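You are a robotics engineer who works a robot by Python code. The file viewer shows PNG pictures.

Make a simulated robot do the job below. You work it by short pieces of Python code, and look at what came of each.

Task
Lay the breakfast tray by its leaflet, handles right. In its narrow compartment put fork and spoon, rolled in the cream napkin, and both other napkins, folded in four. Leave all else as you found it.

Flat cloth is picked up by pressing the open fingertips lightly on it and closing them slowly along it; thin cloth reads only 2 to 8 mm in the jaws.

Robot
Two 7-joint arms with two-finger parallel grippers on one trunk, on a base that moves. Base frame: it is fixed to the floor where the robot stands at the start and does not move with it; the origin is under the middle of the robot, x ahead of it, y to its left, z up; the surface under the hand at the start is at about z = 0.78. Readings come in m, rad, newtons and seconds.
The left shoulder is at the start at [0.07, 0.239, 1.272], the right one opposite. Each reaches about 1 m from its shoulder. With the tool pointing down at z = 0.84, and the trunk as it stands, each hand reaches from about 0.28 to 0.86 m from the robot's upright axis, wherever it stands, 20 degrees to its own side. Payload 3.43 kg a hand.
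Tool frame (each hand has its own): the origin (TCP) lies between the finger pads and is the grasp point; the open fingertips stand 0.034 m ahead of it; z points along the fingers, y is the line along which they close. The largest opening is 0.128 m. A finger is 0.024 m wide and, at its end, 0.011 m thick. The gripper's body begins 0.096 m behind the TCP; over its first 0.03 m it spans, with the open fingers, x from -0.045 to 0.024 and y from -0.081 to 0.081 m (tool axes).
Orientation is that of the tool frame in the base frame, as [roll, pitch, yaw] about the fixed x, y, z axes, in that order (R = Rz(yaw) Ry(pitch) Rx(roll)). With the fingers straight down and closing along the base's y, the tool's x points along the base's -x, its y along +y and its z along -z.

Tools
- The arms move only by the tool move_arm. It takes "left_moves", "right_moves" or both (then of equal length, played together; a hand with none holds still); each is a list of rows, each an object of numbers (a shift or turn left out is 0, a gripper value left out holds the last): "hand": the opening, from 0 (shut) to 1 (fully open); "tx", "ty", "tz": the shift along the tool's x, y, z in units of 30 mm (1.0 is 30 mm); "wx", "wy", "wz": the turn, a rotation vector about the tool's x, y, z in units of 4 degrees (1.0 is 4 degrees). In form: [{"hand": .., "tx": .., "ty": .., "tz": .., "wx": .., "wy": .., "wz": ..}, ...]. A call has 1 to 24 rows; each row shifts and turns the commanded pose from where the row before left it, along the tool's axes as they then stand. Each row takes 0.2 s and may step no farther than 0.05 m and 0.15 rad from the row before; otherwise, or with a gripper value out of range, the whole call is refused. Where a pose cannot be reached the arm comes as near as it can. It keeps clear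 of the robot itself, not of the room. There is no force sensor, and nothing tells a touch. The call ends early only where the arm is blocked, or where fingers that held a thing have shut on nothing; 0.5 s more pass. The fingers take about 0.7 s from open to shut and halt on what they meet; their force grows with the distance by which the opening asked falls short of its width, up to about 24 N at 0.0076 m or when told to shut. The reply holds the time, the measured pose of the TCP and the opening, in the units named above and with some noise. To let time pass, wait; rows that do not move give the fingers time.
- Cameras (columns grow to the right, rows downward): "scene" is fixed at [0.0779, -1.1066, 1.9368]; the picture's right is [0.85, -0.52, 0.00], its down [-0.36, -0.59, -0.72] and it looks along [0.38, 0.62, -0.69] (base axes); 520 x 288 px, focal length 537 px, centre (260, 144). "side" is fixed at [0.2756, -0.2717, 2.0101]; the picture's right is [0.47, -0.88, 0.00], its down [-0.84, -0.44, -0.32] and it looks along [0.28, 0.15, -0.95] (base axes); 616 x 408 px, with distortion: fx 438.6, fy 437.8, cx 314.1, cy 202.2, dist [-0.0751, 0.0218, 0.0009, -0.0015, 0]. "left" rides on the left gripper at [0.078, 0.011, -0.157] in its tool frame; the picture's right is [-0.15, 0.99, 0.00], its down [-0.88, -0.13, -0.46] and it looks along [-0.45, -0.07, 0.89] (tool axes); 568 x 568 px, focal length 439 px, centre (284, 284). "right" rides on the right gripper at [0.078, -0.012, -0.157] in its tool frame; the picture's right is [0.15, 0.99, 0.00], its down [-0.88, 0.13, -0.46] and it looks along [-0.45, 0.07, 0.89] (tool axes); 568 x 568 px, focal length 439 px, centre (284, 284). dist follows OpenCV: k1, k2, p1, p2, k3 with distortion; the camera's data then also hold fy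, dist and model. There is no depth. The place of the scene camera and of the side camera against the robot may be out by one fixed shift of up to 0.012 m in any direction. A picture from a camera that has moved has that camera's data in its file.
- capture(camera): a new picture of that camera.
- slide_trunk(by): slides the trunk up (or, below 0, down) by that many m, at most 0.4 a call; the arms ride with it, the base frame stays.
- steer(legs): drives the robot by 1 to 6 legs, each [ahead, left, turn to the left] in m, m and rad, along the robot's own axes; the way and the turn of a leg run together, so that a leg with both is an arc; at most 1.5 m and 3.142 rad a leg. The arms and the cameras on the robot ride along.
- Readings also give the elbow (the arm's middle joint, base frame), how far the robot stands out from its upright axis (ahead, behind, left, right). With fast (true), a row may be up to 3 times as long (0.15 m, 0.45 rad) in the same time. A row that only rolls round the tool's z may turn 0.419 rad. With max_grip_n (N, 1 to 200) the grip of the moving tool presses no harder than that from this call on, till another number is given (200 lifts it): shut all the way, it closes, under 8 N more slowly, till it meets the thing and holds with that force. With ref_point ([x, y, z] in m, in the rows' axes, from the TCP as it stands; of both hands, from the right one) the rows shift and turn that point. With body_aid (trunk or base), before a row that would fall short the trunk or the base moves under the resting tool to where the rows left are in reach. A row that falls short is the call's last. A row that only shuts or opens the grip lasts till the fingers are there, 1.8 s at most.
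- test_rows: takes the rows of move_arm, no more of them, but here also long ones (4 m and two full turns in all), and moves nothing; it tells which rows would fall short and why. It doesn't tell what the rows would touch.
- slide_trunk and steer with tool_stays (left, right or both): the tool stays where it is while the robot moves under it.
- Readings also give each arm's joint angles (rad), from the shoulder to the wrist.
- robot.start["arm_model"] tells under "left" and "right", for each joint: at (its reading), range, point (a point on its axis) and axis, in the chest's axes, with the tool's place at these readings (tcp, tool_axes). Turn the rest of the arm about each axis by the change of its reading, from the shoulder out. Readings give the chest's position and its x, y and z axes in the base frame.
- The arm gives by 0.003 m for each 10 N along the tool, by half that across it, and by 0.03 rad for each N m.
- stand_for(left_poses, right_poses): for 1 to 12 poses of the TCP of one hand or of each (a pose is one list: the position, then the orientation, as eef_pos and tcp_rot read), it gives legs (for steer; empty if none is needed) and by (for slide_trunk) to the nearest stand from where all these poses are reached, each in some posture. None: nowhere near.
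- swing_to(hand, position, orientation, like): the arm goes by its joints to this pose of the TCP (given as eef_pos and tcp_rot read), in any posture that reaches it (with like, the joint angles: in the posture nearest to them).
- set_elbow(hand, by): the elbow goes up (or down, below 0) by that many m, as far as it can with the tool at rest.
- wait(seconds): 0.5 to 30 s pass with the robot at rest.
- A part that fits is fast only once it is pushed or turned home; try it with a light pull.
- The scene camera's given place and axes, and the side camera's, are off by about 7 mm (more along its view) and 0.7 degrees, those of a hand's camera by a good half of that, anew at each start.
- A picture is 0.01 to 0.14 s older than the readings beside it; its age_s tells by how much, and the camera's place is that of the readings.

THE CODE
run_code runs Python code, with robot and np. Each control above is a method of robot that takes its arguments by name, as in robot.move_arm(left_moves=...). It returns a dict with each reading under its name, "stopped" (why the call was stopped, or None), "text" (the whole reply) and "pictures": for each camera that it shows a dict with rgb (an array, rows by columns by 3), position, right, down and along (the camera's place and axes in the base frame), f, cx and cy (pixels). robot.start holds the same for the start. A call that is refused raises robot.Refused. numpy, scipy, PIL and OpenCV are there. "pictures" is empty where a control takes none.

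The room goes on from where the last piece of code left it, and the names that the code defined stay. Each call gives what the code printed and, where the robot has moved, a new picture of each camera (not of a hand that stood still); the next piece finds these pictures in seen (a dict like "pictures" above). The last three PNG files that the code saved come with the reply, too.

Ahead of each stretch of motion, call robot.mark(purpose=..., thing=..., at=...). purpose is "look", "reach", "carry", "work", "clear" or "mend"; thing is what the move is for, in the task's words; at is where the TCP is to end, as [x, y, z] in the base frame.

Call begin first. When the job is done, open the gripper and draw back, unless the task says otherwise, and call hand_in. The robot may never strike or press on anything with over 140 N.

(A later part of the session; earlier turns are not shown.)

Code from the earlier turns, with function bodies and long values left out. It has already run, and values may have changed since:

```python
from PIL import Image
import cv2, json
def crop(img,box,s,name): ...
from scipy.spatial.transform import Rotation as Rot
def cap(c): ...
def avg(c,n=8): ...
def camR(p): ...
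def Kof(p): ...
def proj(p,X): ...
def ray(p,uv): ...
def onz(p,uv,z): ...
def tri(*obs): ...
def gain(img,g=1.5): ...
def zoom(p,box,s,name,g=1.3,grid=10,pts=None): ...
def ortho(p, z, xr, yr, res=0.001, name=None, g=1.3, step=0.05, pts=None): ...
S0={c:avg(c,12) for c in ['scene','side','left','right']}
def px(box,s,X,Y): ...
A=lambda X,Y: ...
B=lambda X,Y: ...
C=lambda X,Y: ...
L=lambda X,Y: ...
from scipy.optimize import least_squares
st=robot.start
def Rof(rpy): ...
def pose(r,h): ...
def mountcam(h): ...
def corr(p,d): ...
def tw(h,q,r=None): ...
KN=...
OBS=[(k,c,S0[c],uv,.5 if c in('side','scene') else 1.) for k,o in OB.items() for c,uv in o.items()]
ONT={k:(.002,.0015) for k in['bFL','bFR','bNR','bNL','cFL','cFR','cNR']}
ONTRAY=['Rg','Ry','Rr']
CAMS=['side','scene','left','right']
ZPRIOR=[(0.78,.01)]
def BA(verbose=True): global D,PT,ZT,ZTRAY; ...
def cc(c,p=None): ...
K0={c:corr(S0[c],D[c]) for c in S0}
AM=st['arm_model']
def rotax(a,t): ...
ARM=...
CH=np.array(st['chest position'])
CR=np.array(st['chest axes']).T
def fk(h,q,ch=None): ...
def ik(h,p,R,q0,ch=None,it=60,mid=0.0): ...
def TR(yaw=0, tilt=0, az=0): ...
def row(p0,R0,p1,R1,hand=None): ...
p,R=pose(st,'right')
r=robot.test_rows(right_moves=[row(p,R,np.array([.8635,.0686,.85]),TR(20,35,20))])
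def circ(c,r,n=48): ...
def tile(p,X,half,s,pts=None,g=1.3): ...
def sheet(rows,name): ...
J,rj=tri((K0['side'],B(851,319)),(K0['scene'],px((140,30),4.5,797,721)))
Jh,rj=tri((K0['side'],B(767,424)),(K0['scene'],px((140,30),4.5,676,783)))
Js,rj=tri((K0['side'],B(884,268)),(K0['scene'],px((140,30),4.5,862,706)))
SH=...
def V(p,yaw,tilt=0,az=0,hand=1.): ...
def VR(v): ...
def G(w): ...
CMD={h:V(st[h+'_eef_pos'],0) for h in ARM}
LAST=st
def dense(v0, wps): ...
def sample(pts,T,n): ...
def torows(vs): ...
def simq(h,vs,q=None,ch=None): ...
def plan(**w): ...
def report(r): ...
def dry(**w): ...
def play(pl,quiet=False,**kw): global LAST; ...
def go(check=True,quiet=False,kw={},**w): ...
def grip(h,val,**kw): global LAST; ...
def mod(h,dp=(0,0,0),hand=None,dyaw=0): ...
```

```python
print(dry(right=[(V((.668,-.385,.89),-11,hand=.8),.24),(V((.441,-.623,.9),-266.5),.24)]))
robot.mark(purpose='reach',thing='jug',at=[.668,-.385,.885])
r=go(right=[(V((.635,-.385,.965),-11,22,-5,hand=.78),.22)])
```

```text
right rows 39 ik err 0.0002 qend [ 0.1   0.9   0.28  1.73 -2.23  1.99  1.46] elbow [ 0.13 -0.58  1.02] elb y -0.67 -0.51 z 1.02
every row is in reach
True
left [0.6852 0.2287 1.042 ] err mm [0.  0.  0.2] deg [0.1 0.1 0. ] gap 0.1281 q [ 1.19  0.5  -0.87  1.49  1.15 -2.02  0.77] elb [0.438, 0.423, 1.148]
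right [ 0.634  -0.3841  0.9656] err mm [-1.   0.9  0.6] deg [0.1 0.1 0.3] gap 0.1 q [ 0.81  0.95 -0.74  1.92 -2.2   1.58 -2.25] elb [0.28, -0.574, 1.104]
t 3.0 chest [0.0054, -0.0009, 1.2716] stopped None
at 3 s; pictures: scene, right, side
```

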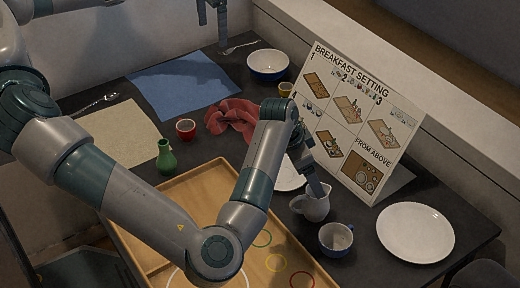

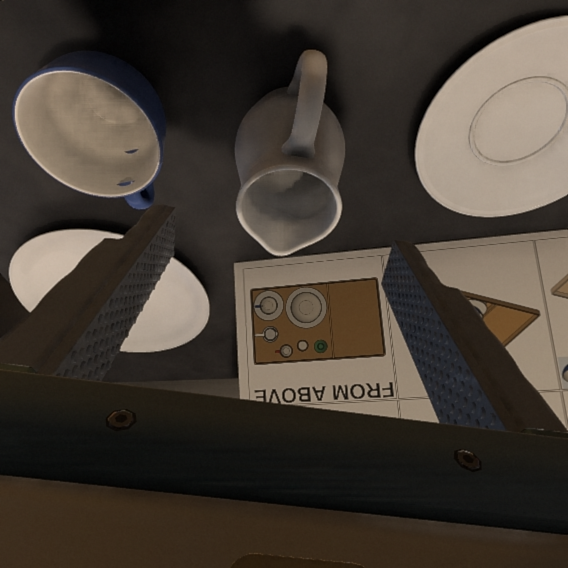

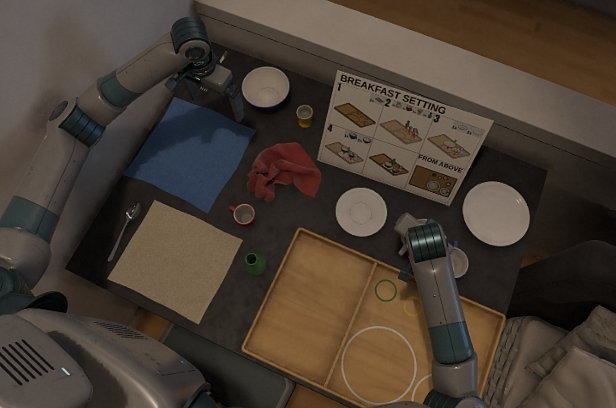

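```python
from scipy.ndimage import map_coordinates,gaussian_filter
R1=avg('right',6); KR1=cc('right',R1)
def edges(p,c,r,win,pol=-1,n=120,chan=None,minG=4):
    g=p['rgb'].astype(float); g=g.mean(2) if chan is None else chan(g)
    g=gaussian_filter(g,.6); P=proj(p,circ(c,r,n))-0; P2=proj(p,circ(c,r*1.01,n)); T=np.roll(P,-1,0)-np.roll(P,1,0); N=np.c_[T[:,1],-T[:,0]]; N/=np.linalg.norm(N,axis=1,keepdims=True)
    N*=np.sign(((P2-P)*N).sum(1))[:,None]; s=np.arange(-win,win+.01,.25); out=[]
    for q,nn in zip(P,N):
        if not(3<q[0]<g.shape[1]-3 and 3<q[1]<g.shape[0]-3): continue
        v=map_coordinates(g,[q[1]+s*nn[1],q[0]+s*nn[0]],order=3,prefilter=False); d=pol*np.gradient(v,s); i=np.argmax(d)
        if d[i]>minG and 1<i<len(s)-2: out.append(q+s[i]*nn)
    return np.array(out)
def fitcirc(ps,c,r,wins=(4,2,1.5),fixz=None,**kw):
    x=np.r_[c,r]
    for w in wins:
        E=[edges(p,x[:3],x[3],w*(2 if p['rgb'].shape[0]>500 else 1),**kw) for p in ps]
        def f(x):
            o=[]
            for p,e in zip(ps,E):
                if len(e): X=onz(p,e,x[2]); o+=list((np.linalg.norm(X[:,:2]-x[:2],axis=1)-x[3])*p['f']/np.linalg.norm(X-p['position'],axis=1))
            if fixz is not None: o.append((x[2]-fixz)*1e4)
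            return np.array(o)
        s=least_squares(f,x,loss='cauchy',f_scale=.5,x_scale=.01); x=s.x
    print(x.round(4),[len(e) for e in E],'med',np.median(np.abs(s.fun)).round(2)); return x
ps=[K0['side'],K0['scene'],KR1]
F={}
for k,c,r_ in [('saucer',PT['saucer'],.075),('plate',PT['plate'],.1),('bcup',PT['bcup'],.044),('jug',J,.031)]:
    print(k,end=' '); F[k]=fitcirc(ps,c,r_)
print('bowl',end=' ');F['bowl']=fitcirc([K0['side'],K0['scene'],K0['left']],PT['bowl'],.074)
zoom(KR1,(0,0,568,420),2.5,'a.png',grid=20,pts=np.vstack([proj(KR1,circ(F[k][:3],F[k][3])) for k in F if k!='bowl']))
Image.fromarray(gain(R1['rgb'][255:405,230:410],1.4)).rotate(180).resize((1080,900),Image.BICUBIC).save('b.png')
```

```text
saucer [ 0.6712 -0.2208  0.8003  0.0752] [120, 120, 55] med 0.26
plate [ 0.8544 -0.575   0.7977  0.1005] [120, 120, 83] med 0.24
bcup [ 0.6441 -0.5068  0.8408  0.0436] [120, 120, 80] med 0.27
jug [ 0.6701 -0.3851  0.8791  0.0322] [103, 107, 65] med 0.22
bowl [0.8841 0.2164 0.8473 0.0739] [120, 120, 77] med 0.26
at 3 s; pictures: a.png, b.png
```

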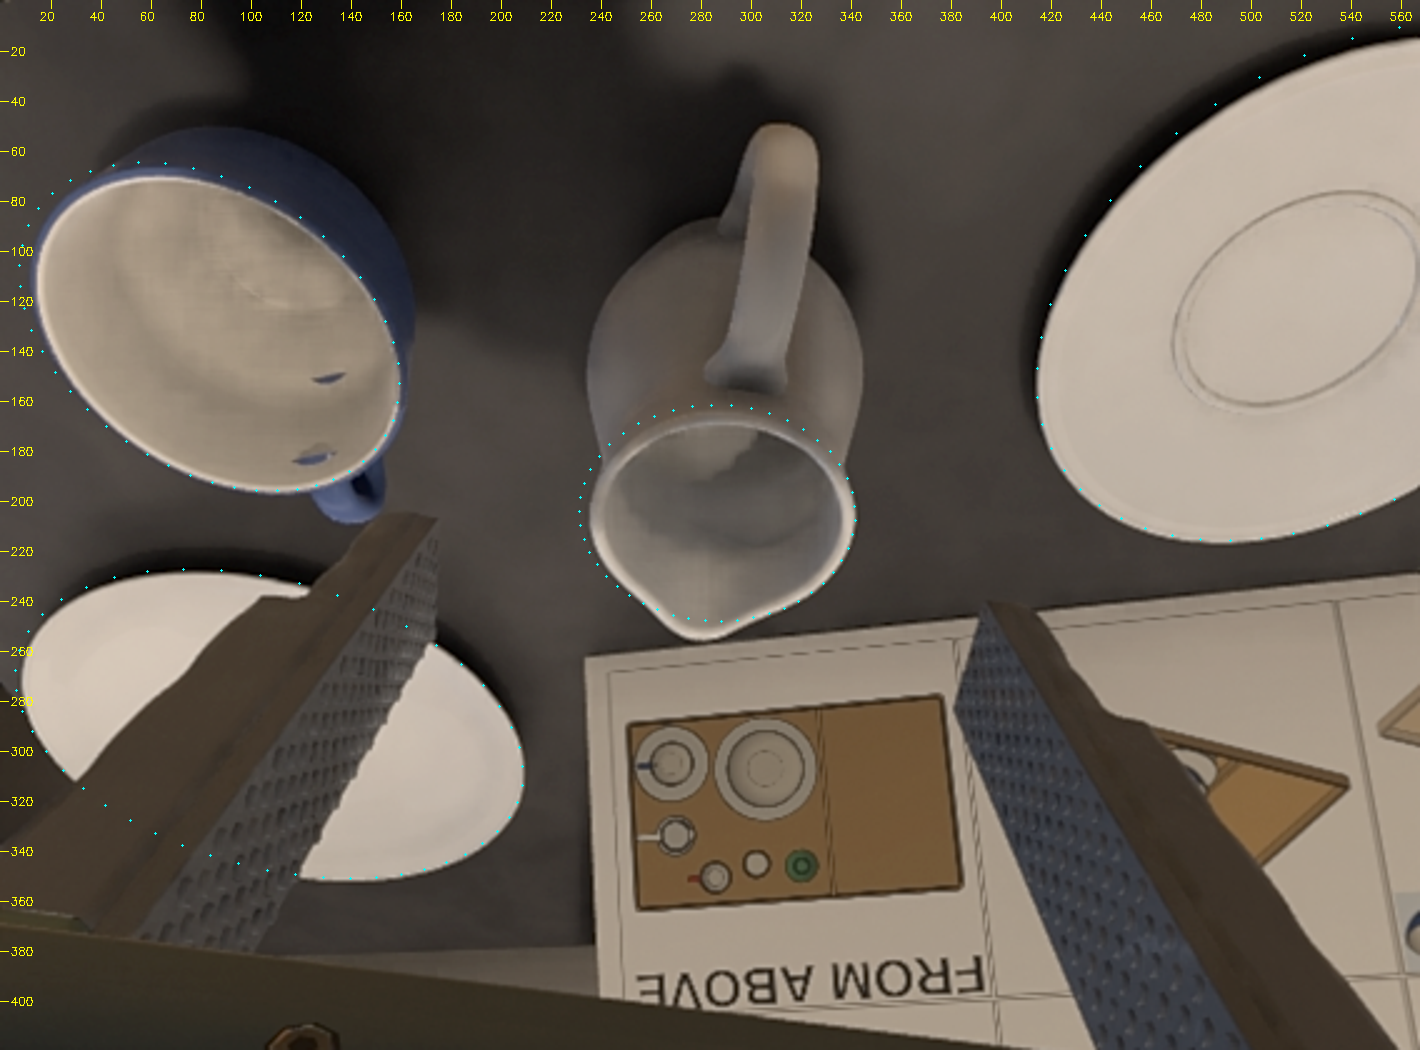

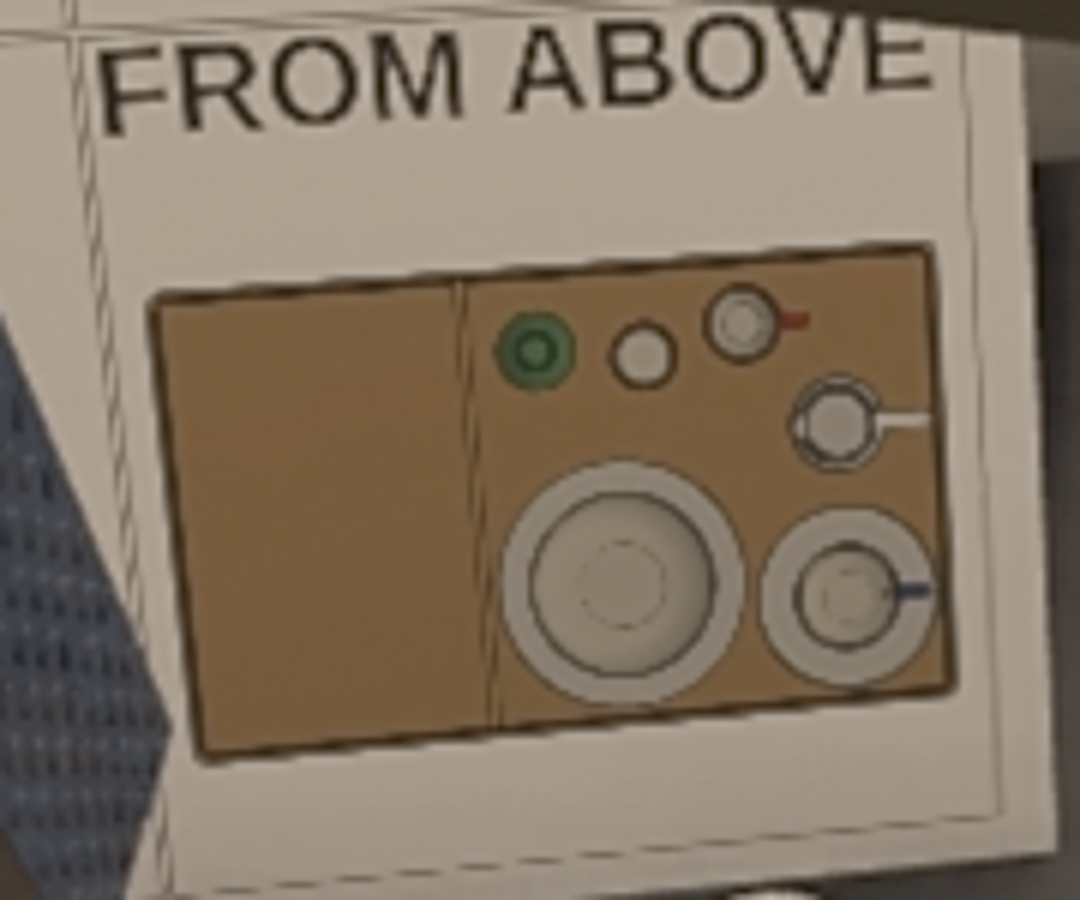

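```python
CMD['right'][:3]+=[-.0008,.0007,.0004]
r=go(check=False,right=[(V((.668,-.3845,.935),-11.5,hand=.72),.15,.02),(V((.670,-.3845,.886),-11.5,hand=.68),.12)])
r=grip('right',0)
```

```text
left [0.6851 0.2291 1.0419] err mm [-0.1  0.4  0.1] deg [0.1 0.1 0.1] gap 0.1281 q [ 1.19  0.5  -0.87  1.49  1.16 -2.02  0.77] elb [0.438, 0.424, 1.147]
right [ 0.6692 -0.3835  0.8864] err mm [-0.8  1.   0.4] deg [0.4 0.2 0.3] gap 0.0861 q [ 0.94  0.74 -0.87  1.4  -2.06  1.71 -2.48] elb [0.352, -0.509, 1.092]
t 4.7 chest [0.0058, -0.0006, 1.2716] stopped None
gap 0.0617 None
at 6 s; pictures: scene, right, side
```

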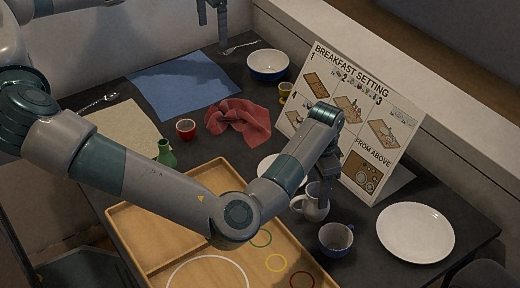

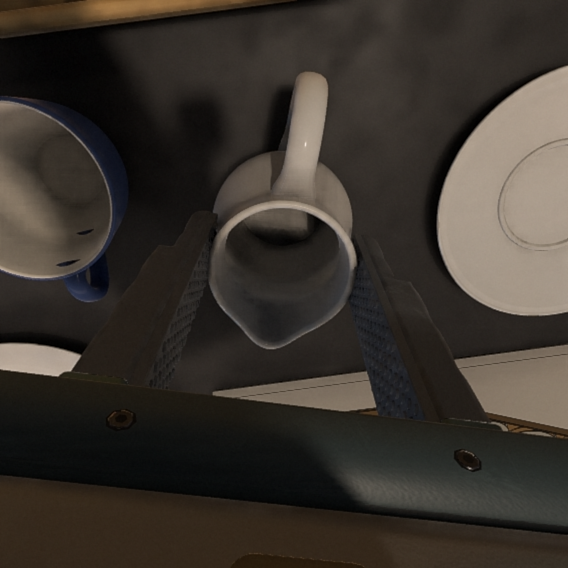

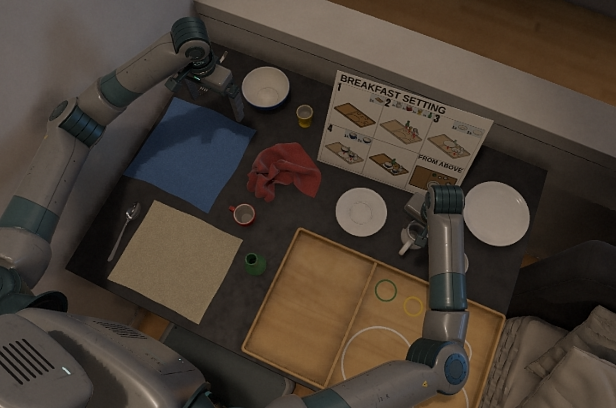

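```python
R2=avg('right',4); KR2=cc('right',R2)
F['saucer']=fitcirc([K0['side'],K0['scene'],KR1,KR2],F['saucer'][:3],.075)
print(onz(KR2,(310,85),.86),onz(KR2,(270,346),.877))
robot.mark(purpose='carry',thing='jug',at=[.441,-.623,.8935])
r=go(right=[(V((.668,-.3845,.96),-30,hand=0),.15,.03),(V((.53,-.48,.96),-150,hand=0),.24,.08),(V((.441,-.623,.945),-255,hand=0),.24,.03),(V((.441,-.623,.903),-266.5,hand=0),.1)])
```

```text
[ 0.6729 -0.2209  0.7997  0.0746] [120, 120, 73, 58] med 0.51
[ 0.60163069 -0.37032255  0.86      ] [ 0.70816319 -0.3910534   0.877     ]
left [0.685  0.2287 1.0418] err mm [-0.2  0.   0. ] deg [0.1 0.1 0. ] gap 0.1281 q [ 1.19  0.5  -0.87  1.48  1.15 -2.01  0.77] elb [0.437, 0.424, 1.148]
right [ 0.4411 -0.6231  0.9036] err mm [ 0.1 -0.1  0.6] deg [0.2 0.2 0.2] gap 0.0617 q [ 0.35  1.49 -0.62  1.74 -1.7   1.32  1.74] elb [0.114, -0.665, 1.23]
t 13.7 chest [0.0046, -0.0019, 1.2726] stopped None
at 14 s; pictures: scene, right, side
```

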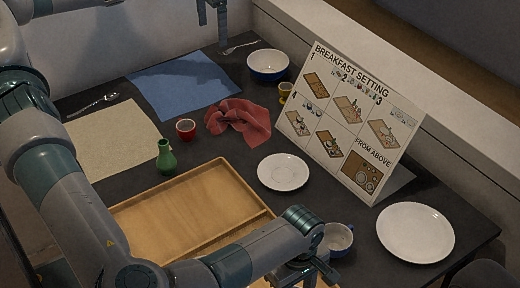

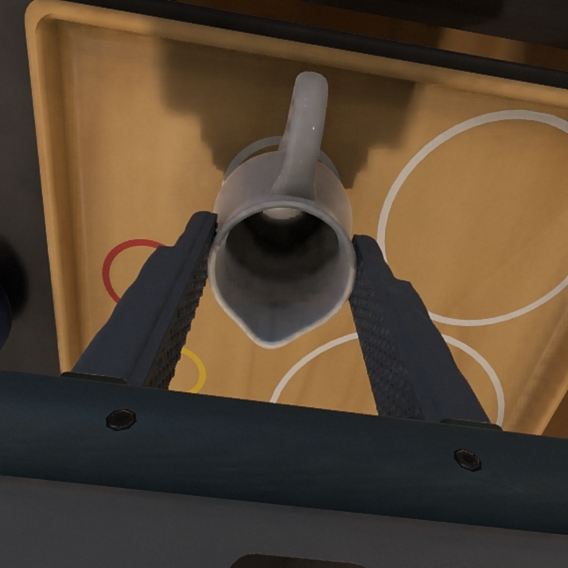

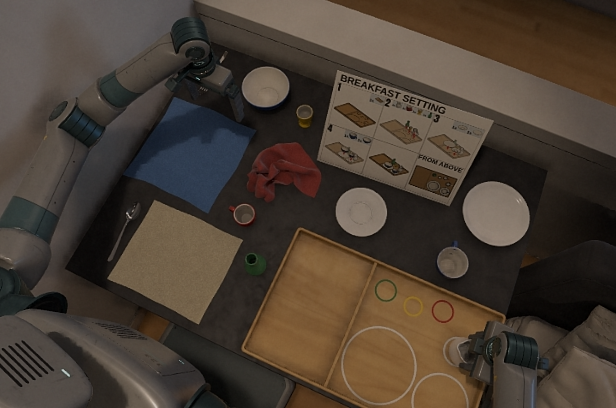

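```python
R3=avg('right',4); SD3=avg('side',6); SC3=avg('scene',6)
def ridge(p,c,r,win,chan,n=90,minG=8):
    g=gaussian_filter(chan(p['rgb'].astype(float)),.6); P=proj(p,circ(c,r,n)); T=np.roll(P,-1,0)-np.roll(P,1,0); N=np.c_[T[:,1],-T[:,0]]; N/=np.linalg.norm(N,axis=1,keepdims=True)
    s=np.arange(-win,win+.01,.25); out=[]
    for q,nn in zip(P,N):
        if not(win<q[0]<g.shape[1]-win and win<q[1]<g.shape[0]-win): continue
        v=map_coordinates(g,[q[1]+s*nn[1],q[0]+s*nn[0]],order=1); b=max(v[0],v[-1]); h=v.max()-b
        if h>minG and abs(v[0]-v[-1])<.35*h:
            w=np.clip(v-b-.3*h,0,None); out.append(q+(w@s/w.sum())*nn)
    return np.array(out).reshape(-1,2)
white=lambda g:255*g[...,2]/(g[...,0]+5)
green=lambda g:255*g[...,1]/(g[...,0]+5)
redc=lambda g:100*g[...,0]/(g[...,1]+5)
yel=lambda g:-255*g[...,2]/(g[...,1]+5)
RING={'Rp':[.316,-.448,.0965,white],'Rs':[.303,-.630,.072,white],'Rj':[.441,-.623,.036,white],'Rg':[.5,-.381,.029,green],'Ry':[.496,-.4665,.025,yel],'Rr':[.521,-.5444,.029,redc]}
CO=[]
for c,p in [('side',S0['side']),('side',SD3),('scene',S0['scene']),('right',S0['right']),('right',R3)]:
    for k,(x,y,r_,ch) in RING.items():
        e=ridge(cc(c,p),(x,y,ZTRAY),r_,3.5 if c!='right' else 10,ch)
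        if len(e)>12: CO.append((k,c,p,e[::2],0)); print(k,c,len(e),end='; ')
for k,lst in {'saucer':[('side',S0['side']),('scene',S0['scene']),('right',R1),('right',R2)],'plate':[('side',S0['side']),('scene',S0['scene']),('right',R1)],'bowl':[('side',S0['side']),('scene',S0['scene']),('left',S0['left'])]}.items():
    for c,p in lst:
        e=edges(cc(c,p),F[k][:3],F[k][3],2.5 if c in('side','scene') else 7,minG=8); CO.append((k,c,p,e[::3],1))
CIRC={k:np.array([v[0],v[1],ZTRAY,v[2]]) for k,v in RING.items()}; CIRC.update({k:F[k].copy() for k in['saucer','plate','bowl']})
def BA2():
    global D,PT,ZT,ZTRAY,CIRC
    names=sorted({o[0] for o in OBS}); cn=sorted(CIRC); X0=[PT[k] if k in PT else tri(*[(cc(o[1],o[2]),o[3]) for o in OBS if o[0]==k])[0] for k in names]
    def f(x,full=False):
        d={c:x[6*i:6*i+6] for i,c in enumerate(CAMS)}; zt,zr=x[24:26]; X=dict(zip(names,x[26:26+3*len(names)].reshape(-1,3))); Cc=dict(zip(cn,x[26+3*len(names):].reshape(-1,4))); r=[]; cache={}
        def c_(c,p):
            if id(p) not in cache: cache[id(p)]=corr(p,d[c])
            return cache[id(p)]
        for k,c,p,uv,s in OBS: r+=list((proj(c_(c,p),X[k])-uv)/s)
        for c,p,Q,uv,s in KN: r+=list((proj(c_(c,p),Q)-uv)/s)
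        for k,c,p,e,b in CO:
            q=c_(c,p); z=Cc[k]; Y=onz(q,e,z[2]); rr=(np.linalg.norm(Y[:,:2]-z[:2],axis=1)-z[3])*p['f']/np.linalg.norm(Y-q['position'],axis=1)
            if b: rr=rr-np.clip(np.median(rr),-.4,.4)
            r+=list(rr/(1. if c in('side','scene') else 2.))
            if full: print(k,c,np.median(np.abs(rr)).round(2),end='; ')
        for k,(o,s) in ONT.items(): r.append((X[k][2]-zt-o)/s)
        for k in ONTRAY: r.append((X[k][2]-zr)/.0005)
        for k in RING: r.append((Cc[k][2]-zr)/.0002)
        for z,s in ZPRIOR: r.append((zt-z)/s)
        for c in CAMS:
            s=(.009,.012) if c in('side','scene') else (.004,.007)
            r+=list(d[c][:3]/s[0])+list(d[c][3:]/s[1])
        return np.array(r)
    x0=np.r_[np.ravel([D[c] for c in CAMS]),ZT,ZTRAY,np.ravel(X0),np.ravel([CIRC[k] for k in cn])]
    s=least_squares(f,x0,x_scale=.01,loss='soft_l1',f_scale=1,max_nfev=25); x=s.x; f(x,True)
    D={c:x[6*i:6*i+6] for i,c in enumerate(CAMS)}; ZT,ZTRAY=x[24:26]; PT=dict(zip(names,x[26:26+3*len(names)].reshape(-1,3))); CIRC=dict(zip(cn,x[26+3*len(names):].reshape(-1,4)))
    print('\ncost',s.cost,'ZT',ZT.round(4),'tray',ZTRAY.round(4))
    for c in CAMS: print(c,D[c].round(4))
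    for k in cn: print(k,CIRC[k].round(4))
BA2()
for k in ['rcup','vase','egg','bcup','bFR','cNR']: print(k,PT[k].round(4))
ortho(cc('right',R3),ZTRAY,(0.15,0.65),(-0.78,-0.35),0.0005,'a.png',pts=np.vstack([circ(CIRC[k][:3],CIRC[k][3],16) for k in RING]))
```

```text
Rp side 56; Rs side 16; Rj side 90; Rg side 90; Ry side 82; Rr side 90; Rp side 71; Rs side 39; Rj side 20; Rg side 90; Ry side 83; Rr side 90; Rp scene 34; Rg scene 90; Ry scene 78; Rr scene 55; Rp right 90; Rs right 57; Rj right 44; Rg right 90; Ry right 90; Rr right 65; Rp right 31; Rs right 45; Ry right 27; Rr right 36; Rp side 0.05; Rs side 0.04; Rj side 0.08; Rg side 0.06; Ry side 0.08; Rr side 0.03; Rp side 0.04; Rs side 0.06; Rj side 0.05; Rg side 0.05; Ry side 0.07; Rr side 0.03; Rp scene 0.13; Rg scene 0.05; Ry scene 0.07; Rr scene 0.03; Rp right 0.09; Rs right 0.05; Rj right 0.26; Rg right 0.18; Ry right 0.14; Rr right 0.07; Rp right 0.17; Rs right 0.08; Ry right 0.1; Rr right 0.08; saucer side 0.13; saucer scene 0.1; saucer right 0.2; saucer right 0.23; plate side 0.08; plate scene 0.12; plate right 0.23; bowl side 0.07; bowl scene 0.13; bowl left 0.21; 
cost 34.67388903875818 ZT 0.7784 tray 0.785
side [-0.0004  0.0051 -0.0027  0.0025 -0.003  -0.0003]
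scene [-0.0061  0.01    0.0047  0.0019  0.0076  0.0103]
left [ 0.001   0.0013  0.0065 -0.0003 -0.0044  0.0034]
right [ 0.0004 -0.0007 -0.0009  0.0035 -0.0026  0.007 ]
Rg [ 0.5013 -0.3802  0.785   0.0283]
Rj [ 0.4423 -0.6222  0.785   0.0366]
Rp [ 0.3151 -0.4477  0.785   0.0975]
Rr [ 0.5223 -0.5444  0.785   0.0284]
Rs [ 0.3024 -0.6312  0.785   0.0724]
Ry [ 0.4968 -0.4658  0.785   0.0243]
bowl [0.8836 0.2166 0.848  0.0738]
plate [ 0.8549 -0.574   0.7981  0.1008]
saucer [ 0.6724 -0.2197  0.7989  0.0744]
rcup [0.5    0.0668 0.8346]
vase [ 0.3932 -0.028   0.8939]
egg [0.8637 0.069  0.8402]
bcup [ 0.6448 -0.5058  0.8381]
bFR [0.7652 0.1901 0.7803]
cNR [0.1801 0.0314 0.7805]
at 14 s; pictures: a.png
```

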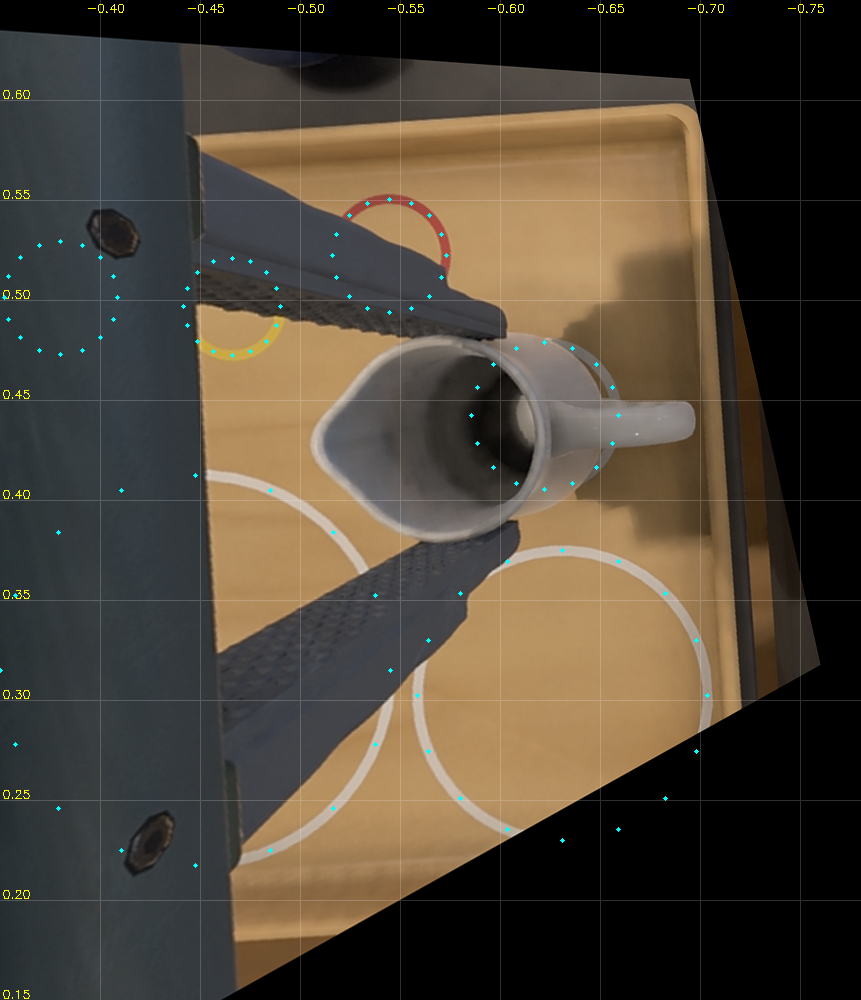

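```python
K0={c:corr(S0[c],D[c]) for c in S0}
hh=onz(K0['side'],A(816,802),.825); ha=np.degrees(np.arctan2(*(hh-PT['rcup'])[1::-1])); print(hh,ha)
r=go(check=False,quiet=True,right=[(V((.4423,-.6238,.8922),-266.5,hand=0),.04)])
robot.mark(purpose='clear',thing='jug',at=[.442,-.624,.95])
r=grip('right',G(.088))
robot.mark(purpose='reach',thing='red cup',at=[.5,.067,.846])
yw=ha-360
r=go(right=[(V((.4423,-.6238,.96),-266.5,hand=.69),.15,.03),(V((.50,.0668,.95),yw,hand=.72),.24,.05),(V((.50,.0668,.895),yw,hand=.72),.15)])
```

```text
[0.49956094 0.11086711 0.825     ] 90.51350463890972
gap 0.0878 None
right hand would fall short: row 15 (row 15: joint 6, 7 at its end (1 is at the shoulder); short by 0.036 m and 0.0 rad; another posture of the arm reaches the last pose; with body_aid the robot looks for a place from which the rows are in reach)
Traceback (most recent call last):
  File "code16", line 9, in <module>
    r=go(right=[(V((.4423,-.6238,.96),-266.5,hand=.69),.15,.03),(V((.50,.0668,.95),yw,hand=.72),.24,.05),(V((.50,.0668,.895),yw,hand=.72),.15)])
  File "code10", line 69, in go
    if not t.startswith('every'): print(t); raise RuntimeError('not in reach')
                                            ^^^^^^^^^^^^^^^^^^^^^^^^^^^^^^^^^^
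RuntimeError: not in reach
at 15 s; pictures: scene, right, side
```

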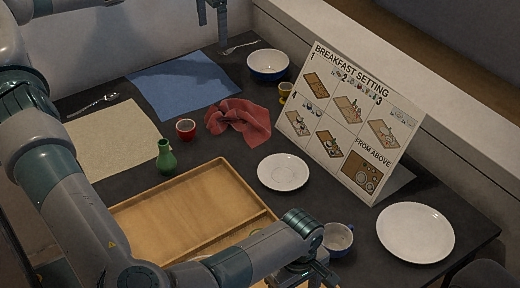

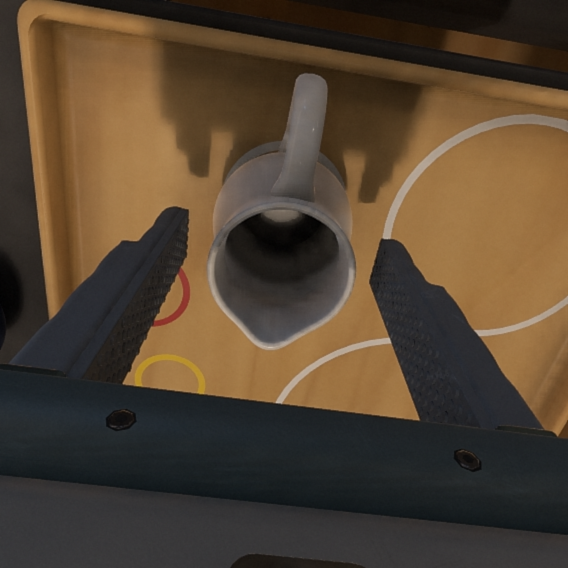

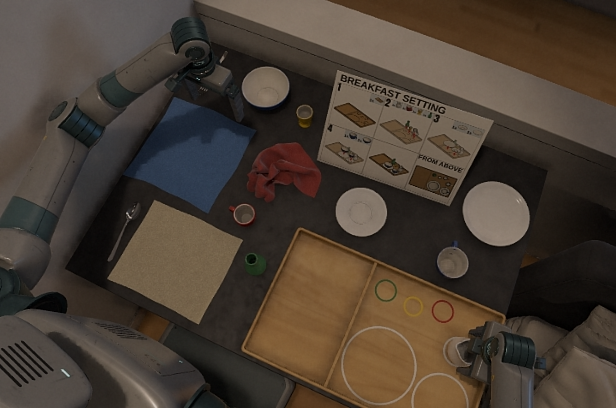

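```python
yw=-89.5
r=go(right=[(V((.4423,-.6238,.96),-260,hand=.69),.15,.03),(V((.50,.0668,.95),yw-8,hand=.72),.24,.05),(V((.50,.0668,.90),yw,hand=.72),.15)])
R4=avg('right',3); x=fitcirc([K0['side'],K0['scene'],cc('right',R4)],PT['rcup'],.031)
zoom(cc('right',R4),(130,100,430,400),3,'a.png',grid=20,pts=proj(cc('right',R4),circ(x[:3],x[3])))
```

```text
left [0.6851 0.2308 1.0413] err mm [-0.1  2.1 -0.5] deg [0.  0.1 0. ] gap 0.1281 q [ 1.19  0.5  -0.87  1.49  1.16 -2.02  0.77] elb [0.437, 0.424, 1.147]
right [0.4997 0.0668 0.9011] err mm [-0.3  0.   1.1] deg [-0.   0.1  0. ] gap 0.0907 q [ 1.25  0.15 -1.54  1.77 -1.89  1.61  0.03] elb [0.476, -0.272, 1.136]
t 21.0 chest [0.006, 0.0012, 1.2715] stopped None
[0.5001 0.0658 0.8343 0.0292] [120, 120, 118] med 0.34
at 21 s; pictures: scene, right, side, a.png
```

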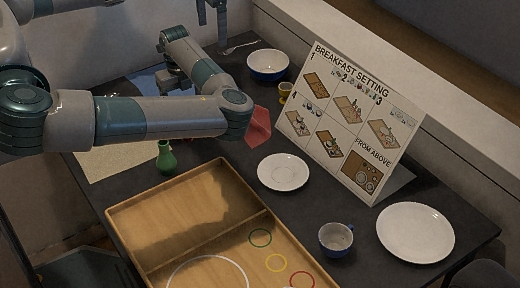

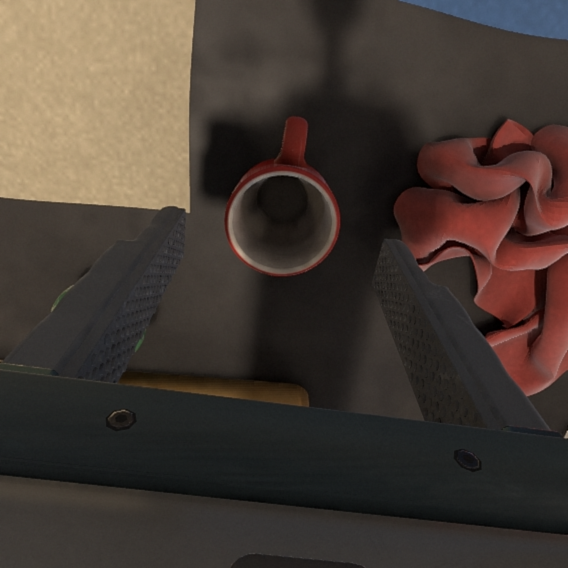

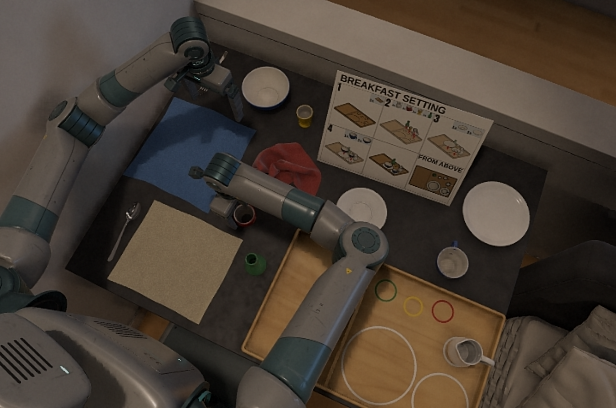

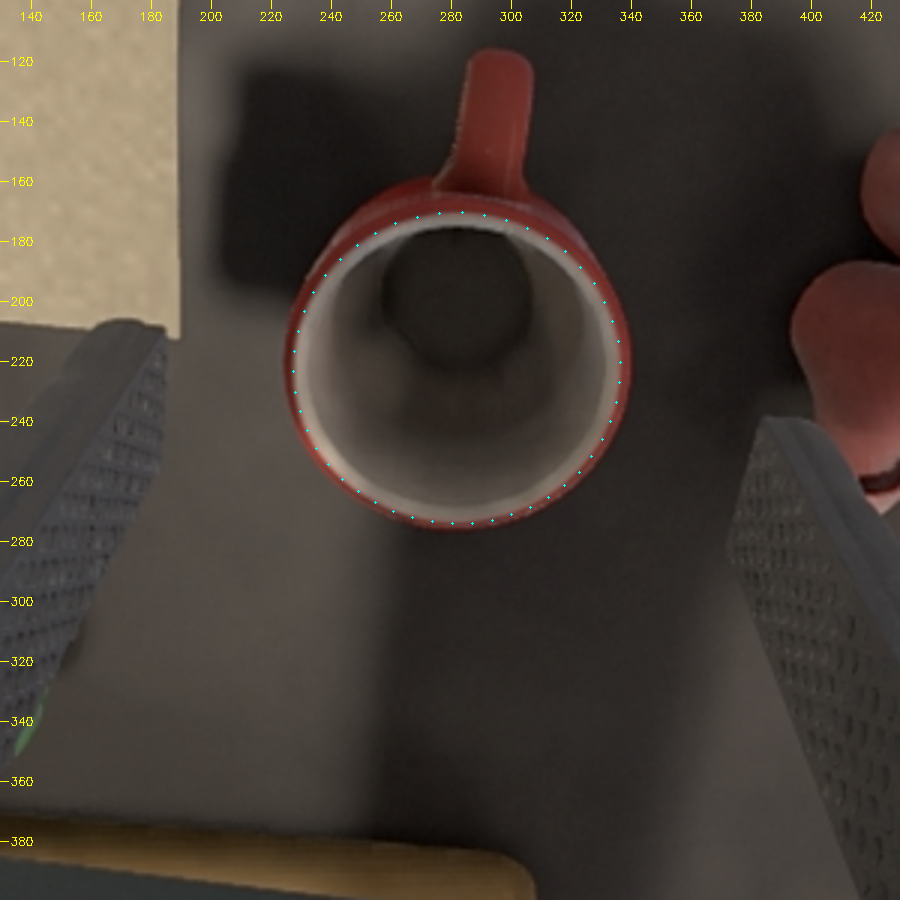

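```python
hh=onz(cc('right',R4),(296,124),.826); ha=np.degrees(np.arctan2(*(hh-x[:3])[1::-1])); print(ha)
r=go(check=False,quiet=True,right=[(V((.5003,.066,.846),yw,hand=.66),.12)])
r=grip('right',0); assert .055<r['right_finger_gap']<.067
y2=yw+(-86.5-ha)
robot.mark(purpose='carry',thing='red cup',at=[.522,-.544,.852])
r=go(right=[(V((.5003,.06,.915),yw-5,hand=0),.15,.03),(V((.5223,-.5444,.915),y2+5,hand=0),.24,.04),(V((.5223,-.5444,.865),y2,hand=0),.13),(V((.5223,-.5444,.8522),y2,hand=0),.04)])
```

```text
91.30423736422748
gap 0.0598 None
left [0.6847 0.229  1.0421] err mm [-0.5  0.3  0.3] deg [0.1 0.1 0. ] gap 0.1281 q [ 1.19  0.5  -0.87  1.49  1.15 -2.02  0.77] elb [0.438, 0.424, 1.147]
right [ 0.5208 -0.5443  0.8541] err mm [-1.5  0.1  1.9] deg [-0.1 -0.2  0.1] gap 0.0598 q [ 0.9   1.26 -1.19  1.66 -1.8   1.32  1.92] elb [0.203, -0.638, 1.18]
t 29.8 chest [0.0045, -0.0013, 1.2709] stopped None
at 30 s; pictures: scene, right, side
```

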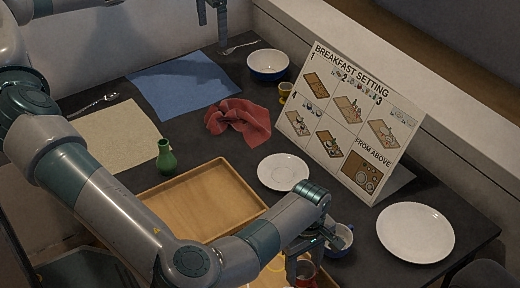

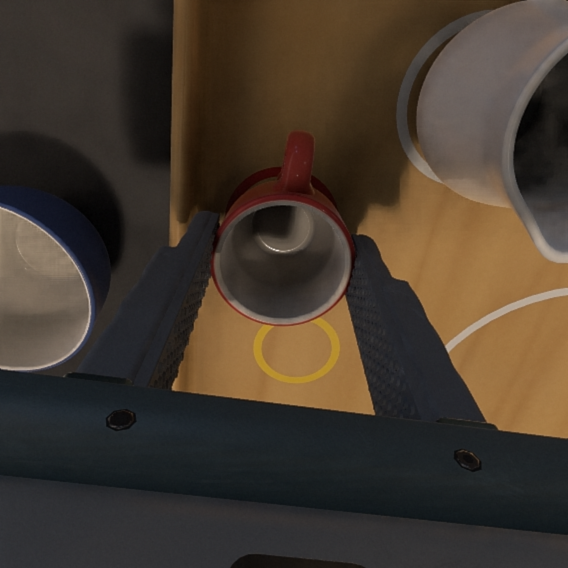

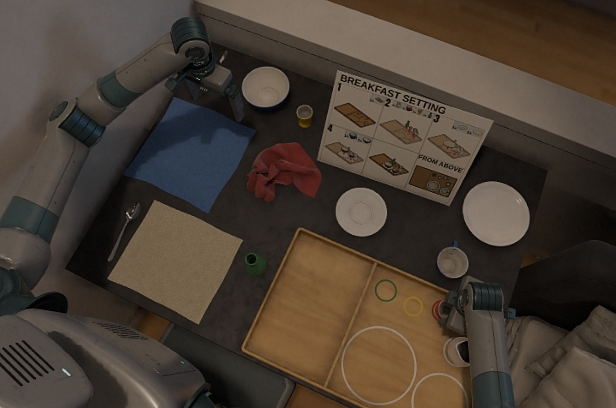

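```python
robot.mark(purpose='clear',thing='red cup',at=[.522,-.544,.95])
r=grip('right',G(.08))
def Vg(P,yaw,tilt,az,hand,ahead=0.):
    v=V(P,yaw,tilt,az,hand); v[:3]-=VR(v)[:,2]*ahead; return v
print('R egg'); dry(right=[(V((.522,-.53,.96),-260,hand=.63),.2,.03),(V((.6,-.1,.97),-190,25,5,hand=.63),.24,.1),(Vg((.8637,.069,.828),-175,40,5,.63,.075),.24,.02),(Vg((.8637,.069,.828),-175,40,5,.63,.015),.24),(V((.8,.06,.92),-175,40,5),.24),(Vg((.4968,-.4658,.835),-240,40,-60,.63,.015),.24)])
print('L egg'); dry(left=[(Vg((.8637,.069,.828),-15,30,-15,.63,.015),.24),(V((.8,.06,.92),-15,30,-15),.24),(V((.55,-.1,.95),-50,30,-50),.24)])
dry(left=[(V((.55,-.1,.95),-50,30,-50),.24),(V((.5,-.3,.95),-60,30,-60),.24)])
for nm,P,t,az in [('egg',(.4968,-.4658,.835),30,-60),('egg',(.4968,-.4658,.835),40,-60),('bowl',(.315+.0,-.448+.07,.85),22,-90),('bowl',(.315-.03,-.448+.063,.85),22,-65)]:
    v=Vg(P,az,t,az,1,.015); q,e=ik('left',v[:3],VR(v),LAST['left_joint angles'],it=200); print(nm,q.round(2),e.round(4),fk('left',q)[2][3].round(2))
for P,t,az in [((.8836-.065,.2166-.025,.838),22,21),((.8836-.065,.2166-.025,.838),30,21),((.8836-.061,.2166-.035,.838),30,30)]:
  for dz in(0,-.1,-.2):
    v=Vg(P,az-90,t,az,1,.015); q,e=ik('right',v[:3],VR(v),LAST['right_joint angles'],ch=CH+[0,0,dz],it=200); print('R bowl',t,az,dz,q.round(2),e.round(4))
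```

```text
gap 0.0798 None
R egg
right rows 34 ik err 0.0001 qend [ 0.85  1.08 -1.43  2.14 -2.71  1.74  2.17] elbow [ 0.25 -0.6   1.12] elb y -0.64 -0.17 z 1.1
every row is in reach
L egg
left rows 15 ik err 0.0001 qend [ 0.98  0.23 -1.2   1.95  0.77 -1.52  0.59] elbow [0.43 0.31 1.04] elb y 0.29 0.43 z 1.04
every row is in reach
left rows 12 ik err 0.0 qend [ 1.   -0.2  -1.29  1.6   0.71 -1.47  0.52] elbow [0.42 0.13 1.05] elb y 0.13 0.43 z 1.04
every row is in reach
egg [ 0.93 -0.38 -1.42  1.01  0.63 -1.22  0.54] 0.1572 [0.38 0.05 1.04]
egg [ 1.08 -0.38 -1.76  1.07  0.73 -0.89  0.78] 0.0943 [0.41 0.05 1.08]
bowl [ 0.89 -0.38 -1.55  1.51  0.82 -1.41  0.24] 0.0035 [0.37 0.05 1.03]
bowl [ 0.52 -0.38 -1.4   1.59  0.35 -1.79  0.53] 0.0805 [0.27 0.05 0.94]
R bowl 22 21 0 [ 1.27 -0.38 -1.57  0.31  1.21 -0.93  1.98] 0.0262
R bowl 22 21 -0.1 [ 1.44 -0.38  2.55  0.05 -2.34 -1.02  1.43] 0.1025
R bowl 22 21 -0.2 [ 1.18 -0.38  1.26  0.05 -2.84  0.2   2.98] 0.315
R bowl 30 21 0 [ 1.24 -0.38 -1.39  0.05  1.39 -0.75  1.55] 0.0721
R bowl 30 21 -0.1 [ 1.39 -0.38 -1.32  0.05  1.41 -0.93  1.54] 0.0824
R bowl 30 21 -0.2 [ 1.48 -0.38  2.55  0.05 -2.84 -0.86  1.73] 0.2038
R bowl 30 30 0 [ 1.   -0.38  1.11  0.05 -2.84  0.19  2.98] 0.188
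R bowl 30 30 -0.1 [ 1.09 -0.38  1.13  0.05 -2.84  0.24  2.98] 0.2294
R bowl 30 30 -0.2 [ 1.2  -0.38  1.15  0.05 -2.84  0.3   2.98] 0.2703
at 31 s; pictures: scene, right, side
```

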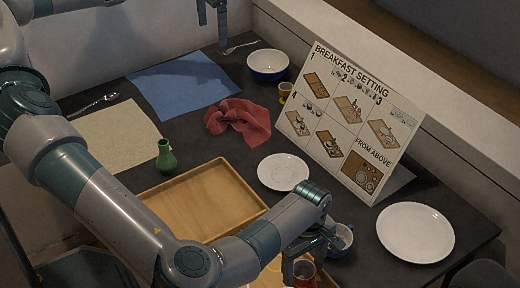

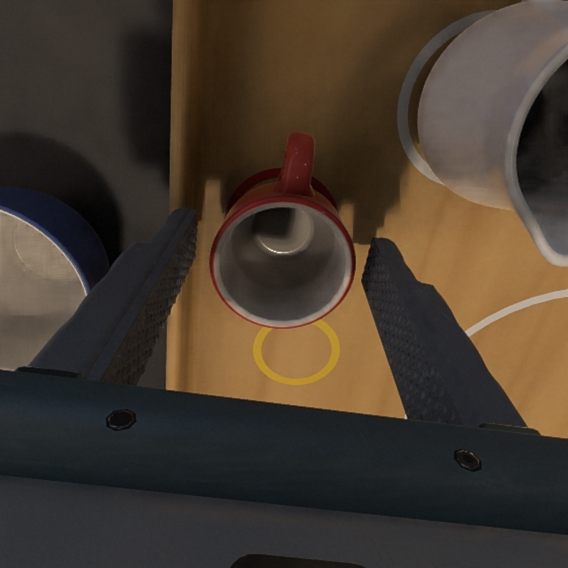

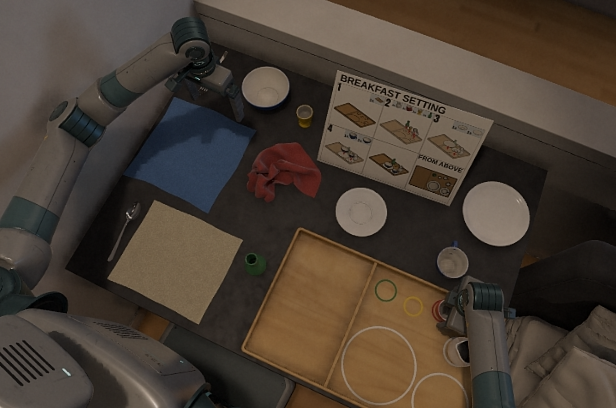

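```python
robot.mark(purpose='reach',thing='egg cup',at=[.854,.068,.84])
r=go(right=[(V((.521,-.54,.955),-260,hand=.63),.17,.03),(V((.6,-.1,.96),-190,25,5,hand=.63),.24,.1),(Vg((.8637,.069,.828),-175,40,5,.63,.11),.24,.02),(Vg((.8637,.069,.828),-175,40,5,.63,.075),.15)])
R5=avg('right',3); x=fitcirc([K0['side'],K0['left'],cc('right',R5)],PT['egg'],.0245)
zoom(cc('right',R5),(130,100,430,400),3,'a.png',grid=20,pts=proj(cc('right',R5),circ(x[:3],x[3])))
```

```text
left [0.6851 0.2308 1.0413] err mm [-0.1  2.1 -0.5] deg [0.  0.1 0. ] gap 0.1281 q [ 1.19  0.5  -0.87  1.49  1.16 -2.02  0.77] elb [0.437, 0.424, 1.147]
right [0.8158 0.0644 0.8858] err mm [ 0.1 -0.4  0.3] deg [ 0.   0.1 -0.2] gap 0.0798 q [ 1.21  0.04 -1.51  1.1  -2.56  1.11  1.18] elb [0.473, -0.226, 1.122]
t 35.6 chest [0.0064, 0.0013, 1.2708] stopped None
[0.864  0.0691 0.8418 0.0248] [120, 120, 120] med 0.26
at 36 s; pictures: scene, right, side, a.png
```

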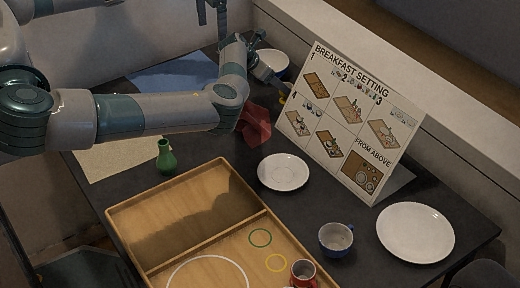

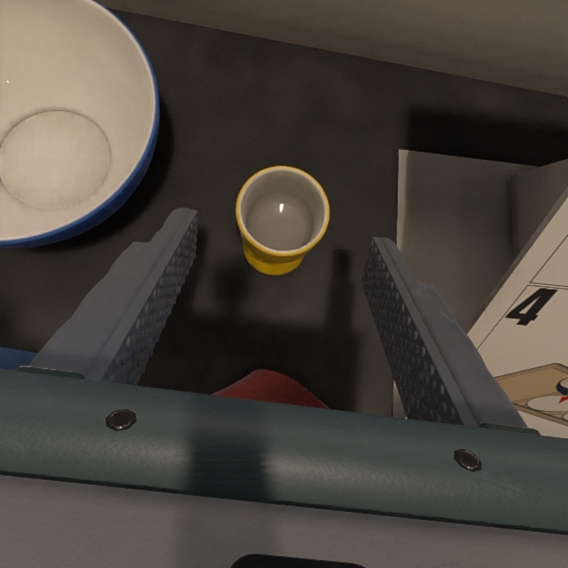

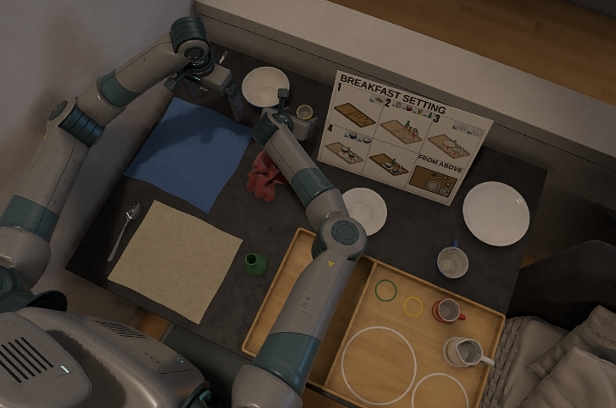

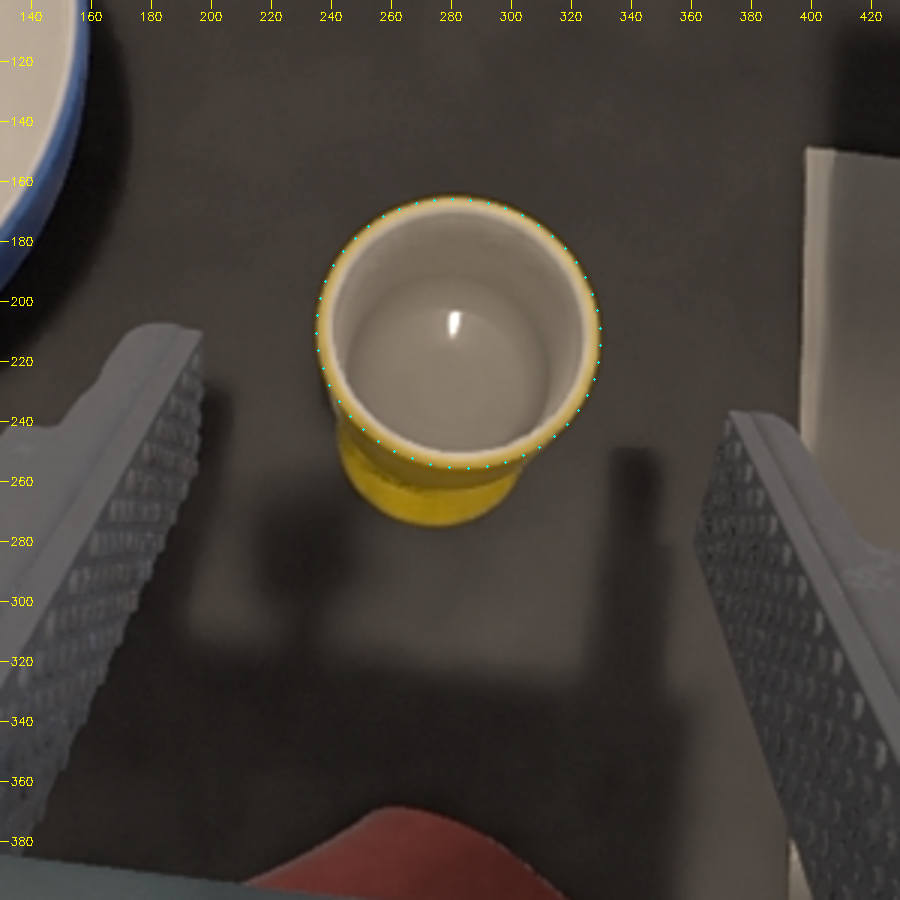

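```python
r=go(check=False,quiet=True,right=[(Vg((.864,.0693,.832),-175,40,5,.56,.017),.12)])
r=grip('right',0); assert .043<r['right_finger_gap']<.053
robot.mark(purpose='carry',thing='egg cup',at=[.491,-.456,.851])
Pe=np.array([.4972,-.4658,.8378])
r=go(right=[(Vg((.84,.068,.89),-175,40,5,0,.017),.13,.03),(Vg((.68,.03,.92),-185,40,-5,0,.017),.24,.08),(Vg(Pe+[0,0,.07],-240,40,-60,0,.017),.24,.04),(Vg(Pe+[0,0,.012],-240,40,-60,0,.017),.13),(Vg(Pe,-240,40,-60,0,.017),.04)])
```

```text
gap 0.0481 None
left [0.6849 0.2289 1.042 ] err mm [-0.3  0.2  0.2] deg [0.1 0.1 0. ] gap 0.1281 q [ 1.19  0.5  -0.87  1.49  1.15 -2.02  0.77] elb [0.438, 0.423, 1.147]
right [ 0.4903 -0.4591  0.8526] err mm [-1.4 -2.8  1.8] deg [0.  0.2 0.1] gap 0.0481 q [ 1.12  1.09 -1.76  2.17 -2.64  1.68  2.31] elb [0.27, -0.605, 1.167]
t 42.2 chest [0.0048, -0.0009, 1.2711] stopped None
at 42 s; pictures: scene, right, side
```

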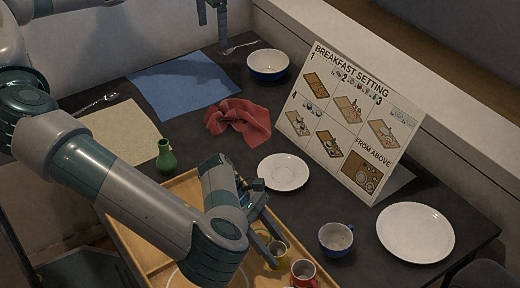

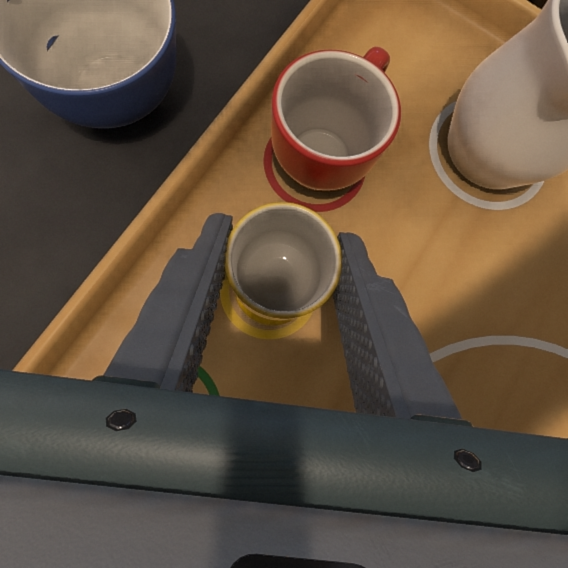

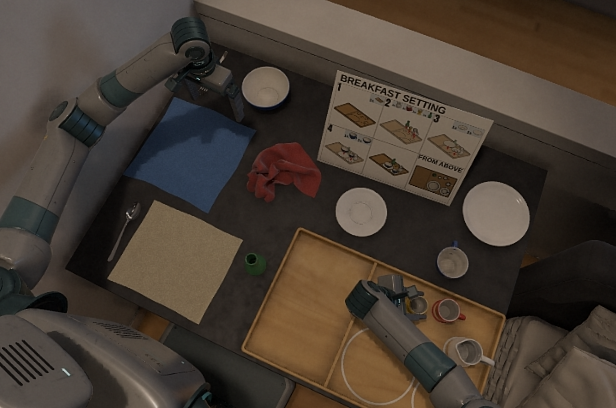

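```python
x=fitcirc([cc('side'),cc('scene'),cc('right')],(.496,-.468,.848),.0245)
robot.mark(purpose='clear',thing='egg cup',at=[.47,-.42,.92])
r=grip('right',G(.068))
robot.mark(purpose='reach',thing='vase',at=[.393,-.028,.897])
r=go(right=[(Vg(Pe+[0,0,.02],-240,40,-60,.53,.085),.14,.03),(V((.41,-.15,.975),-170,5,-60,.5),.24,.06),(V((.3932,-.028,.955),-150,hand=.5),.2)])
R6=avg('right',3); x=fitcirc([K0['side'],K0['scene'],cc('right',R6)],PT['vase'],.0155,chan=lambda g:g[...,1],wins=(1.5,1.5))
zoom(cc('right',R6),(130,100,430,400),3,'a.png',grid=20,pts=proj(cc('right',R6),circ(PT['vase'],.0155)))
```

```text
[ 0.4967 -0.469   0.847   0.0243] [73, 91, 120] med 0.29
gap 0.068 None
left [0.6851 0.2304 1.0414] err mm [-0.1  1.7 -0.4] deg [0.  0.1 0. ] gap 0.1281 q [ 1.19  0.5  -0.87  1.49  1.15 -2.02  0.77] elb [0.437, 0.424, 1.147]
right [ 0.3927 -0.0279  0.956 ] err mm [-0.5  0.1  1. ] deg [-0.1  0.1 -0.1] gap 0.0651 q [ 1.38  0.35 -1.63  2.27 -1.78  1.6   1.41] elb [0.476, -0.354, 1.193]
t 47.7 chest [0.0057, 0.0007, 1.2716] stopped None
[ 0.3928 -0.0299  0.8926  0.0159] [101, 74, 96] med 0.47
at 48 s; pictures: scene, right, side, a.png
```

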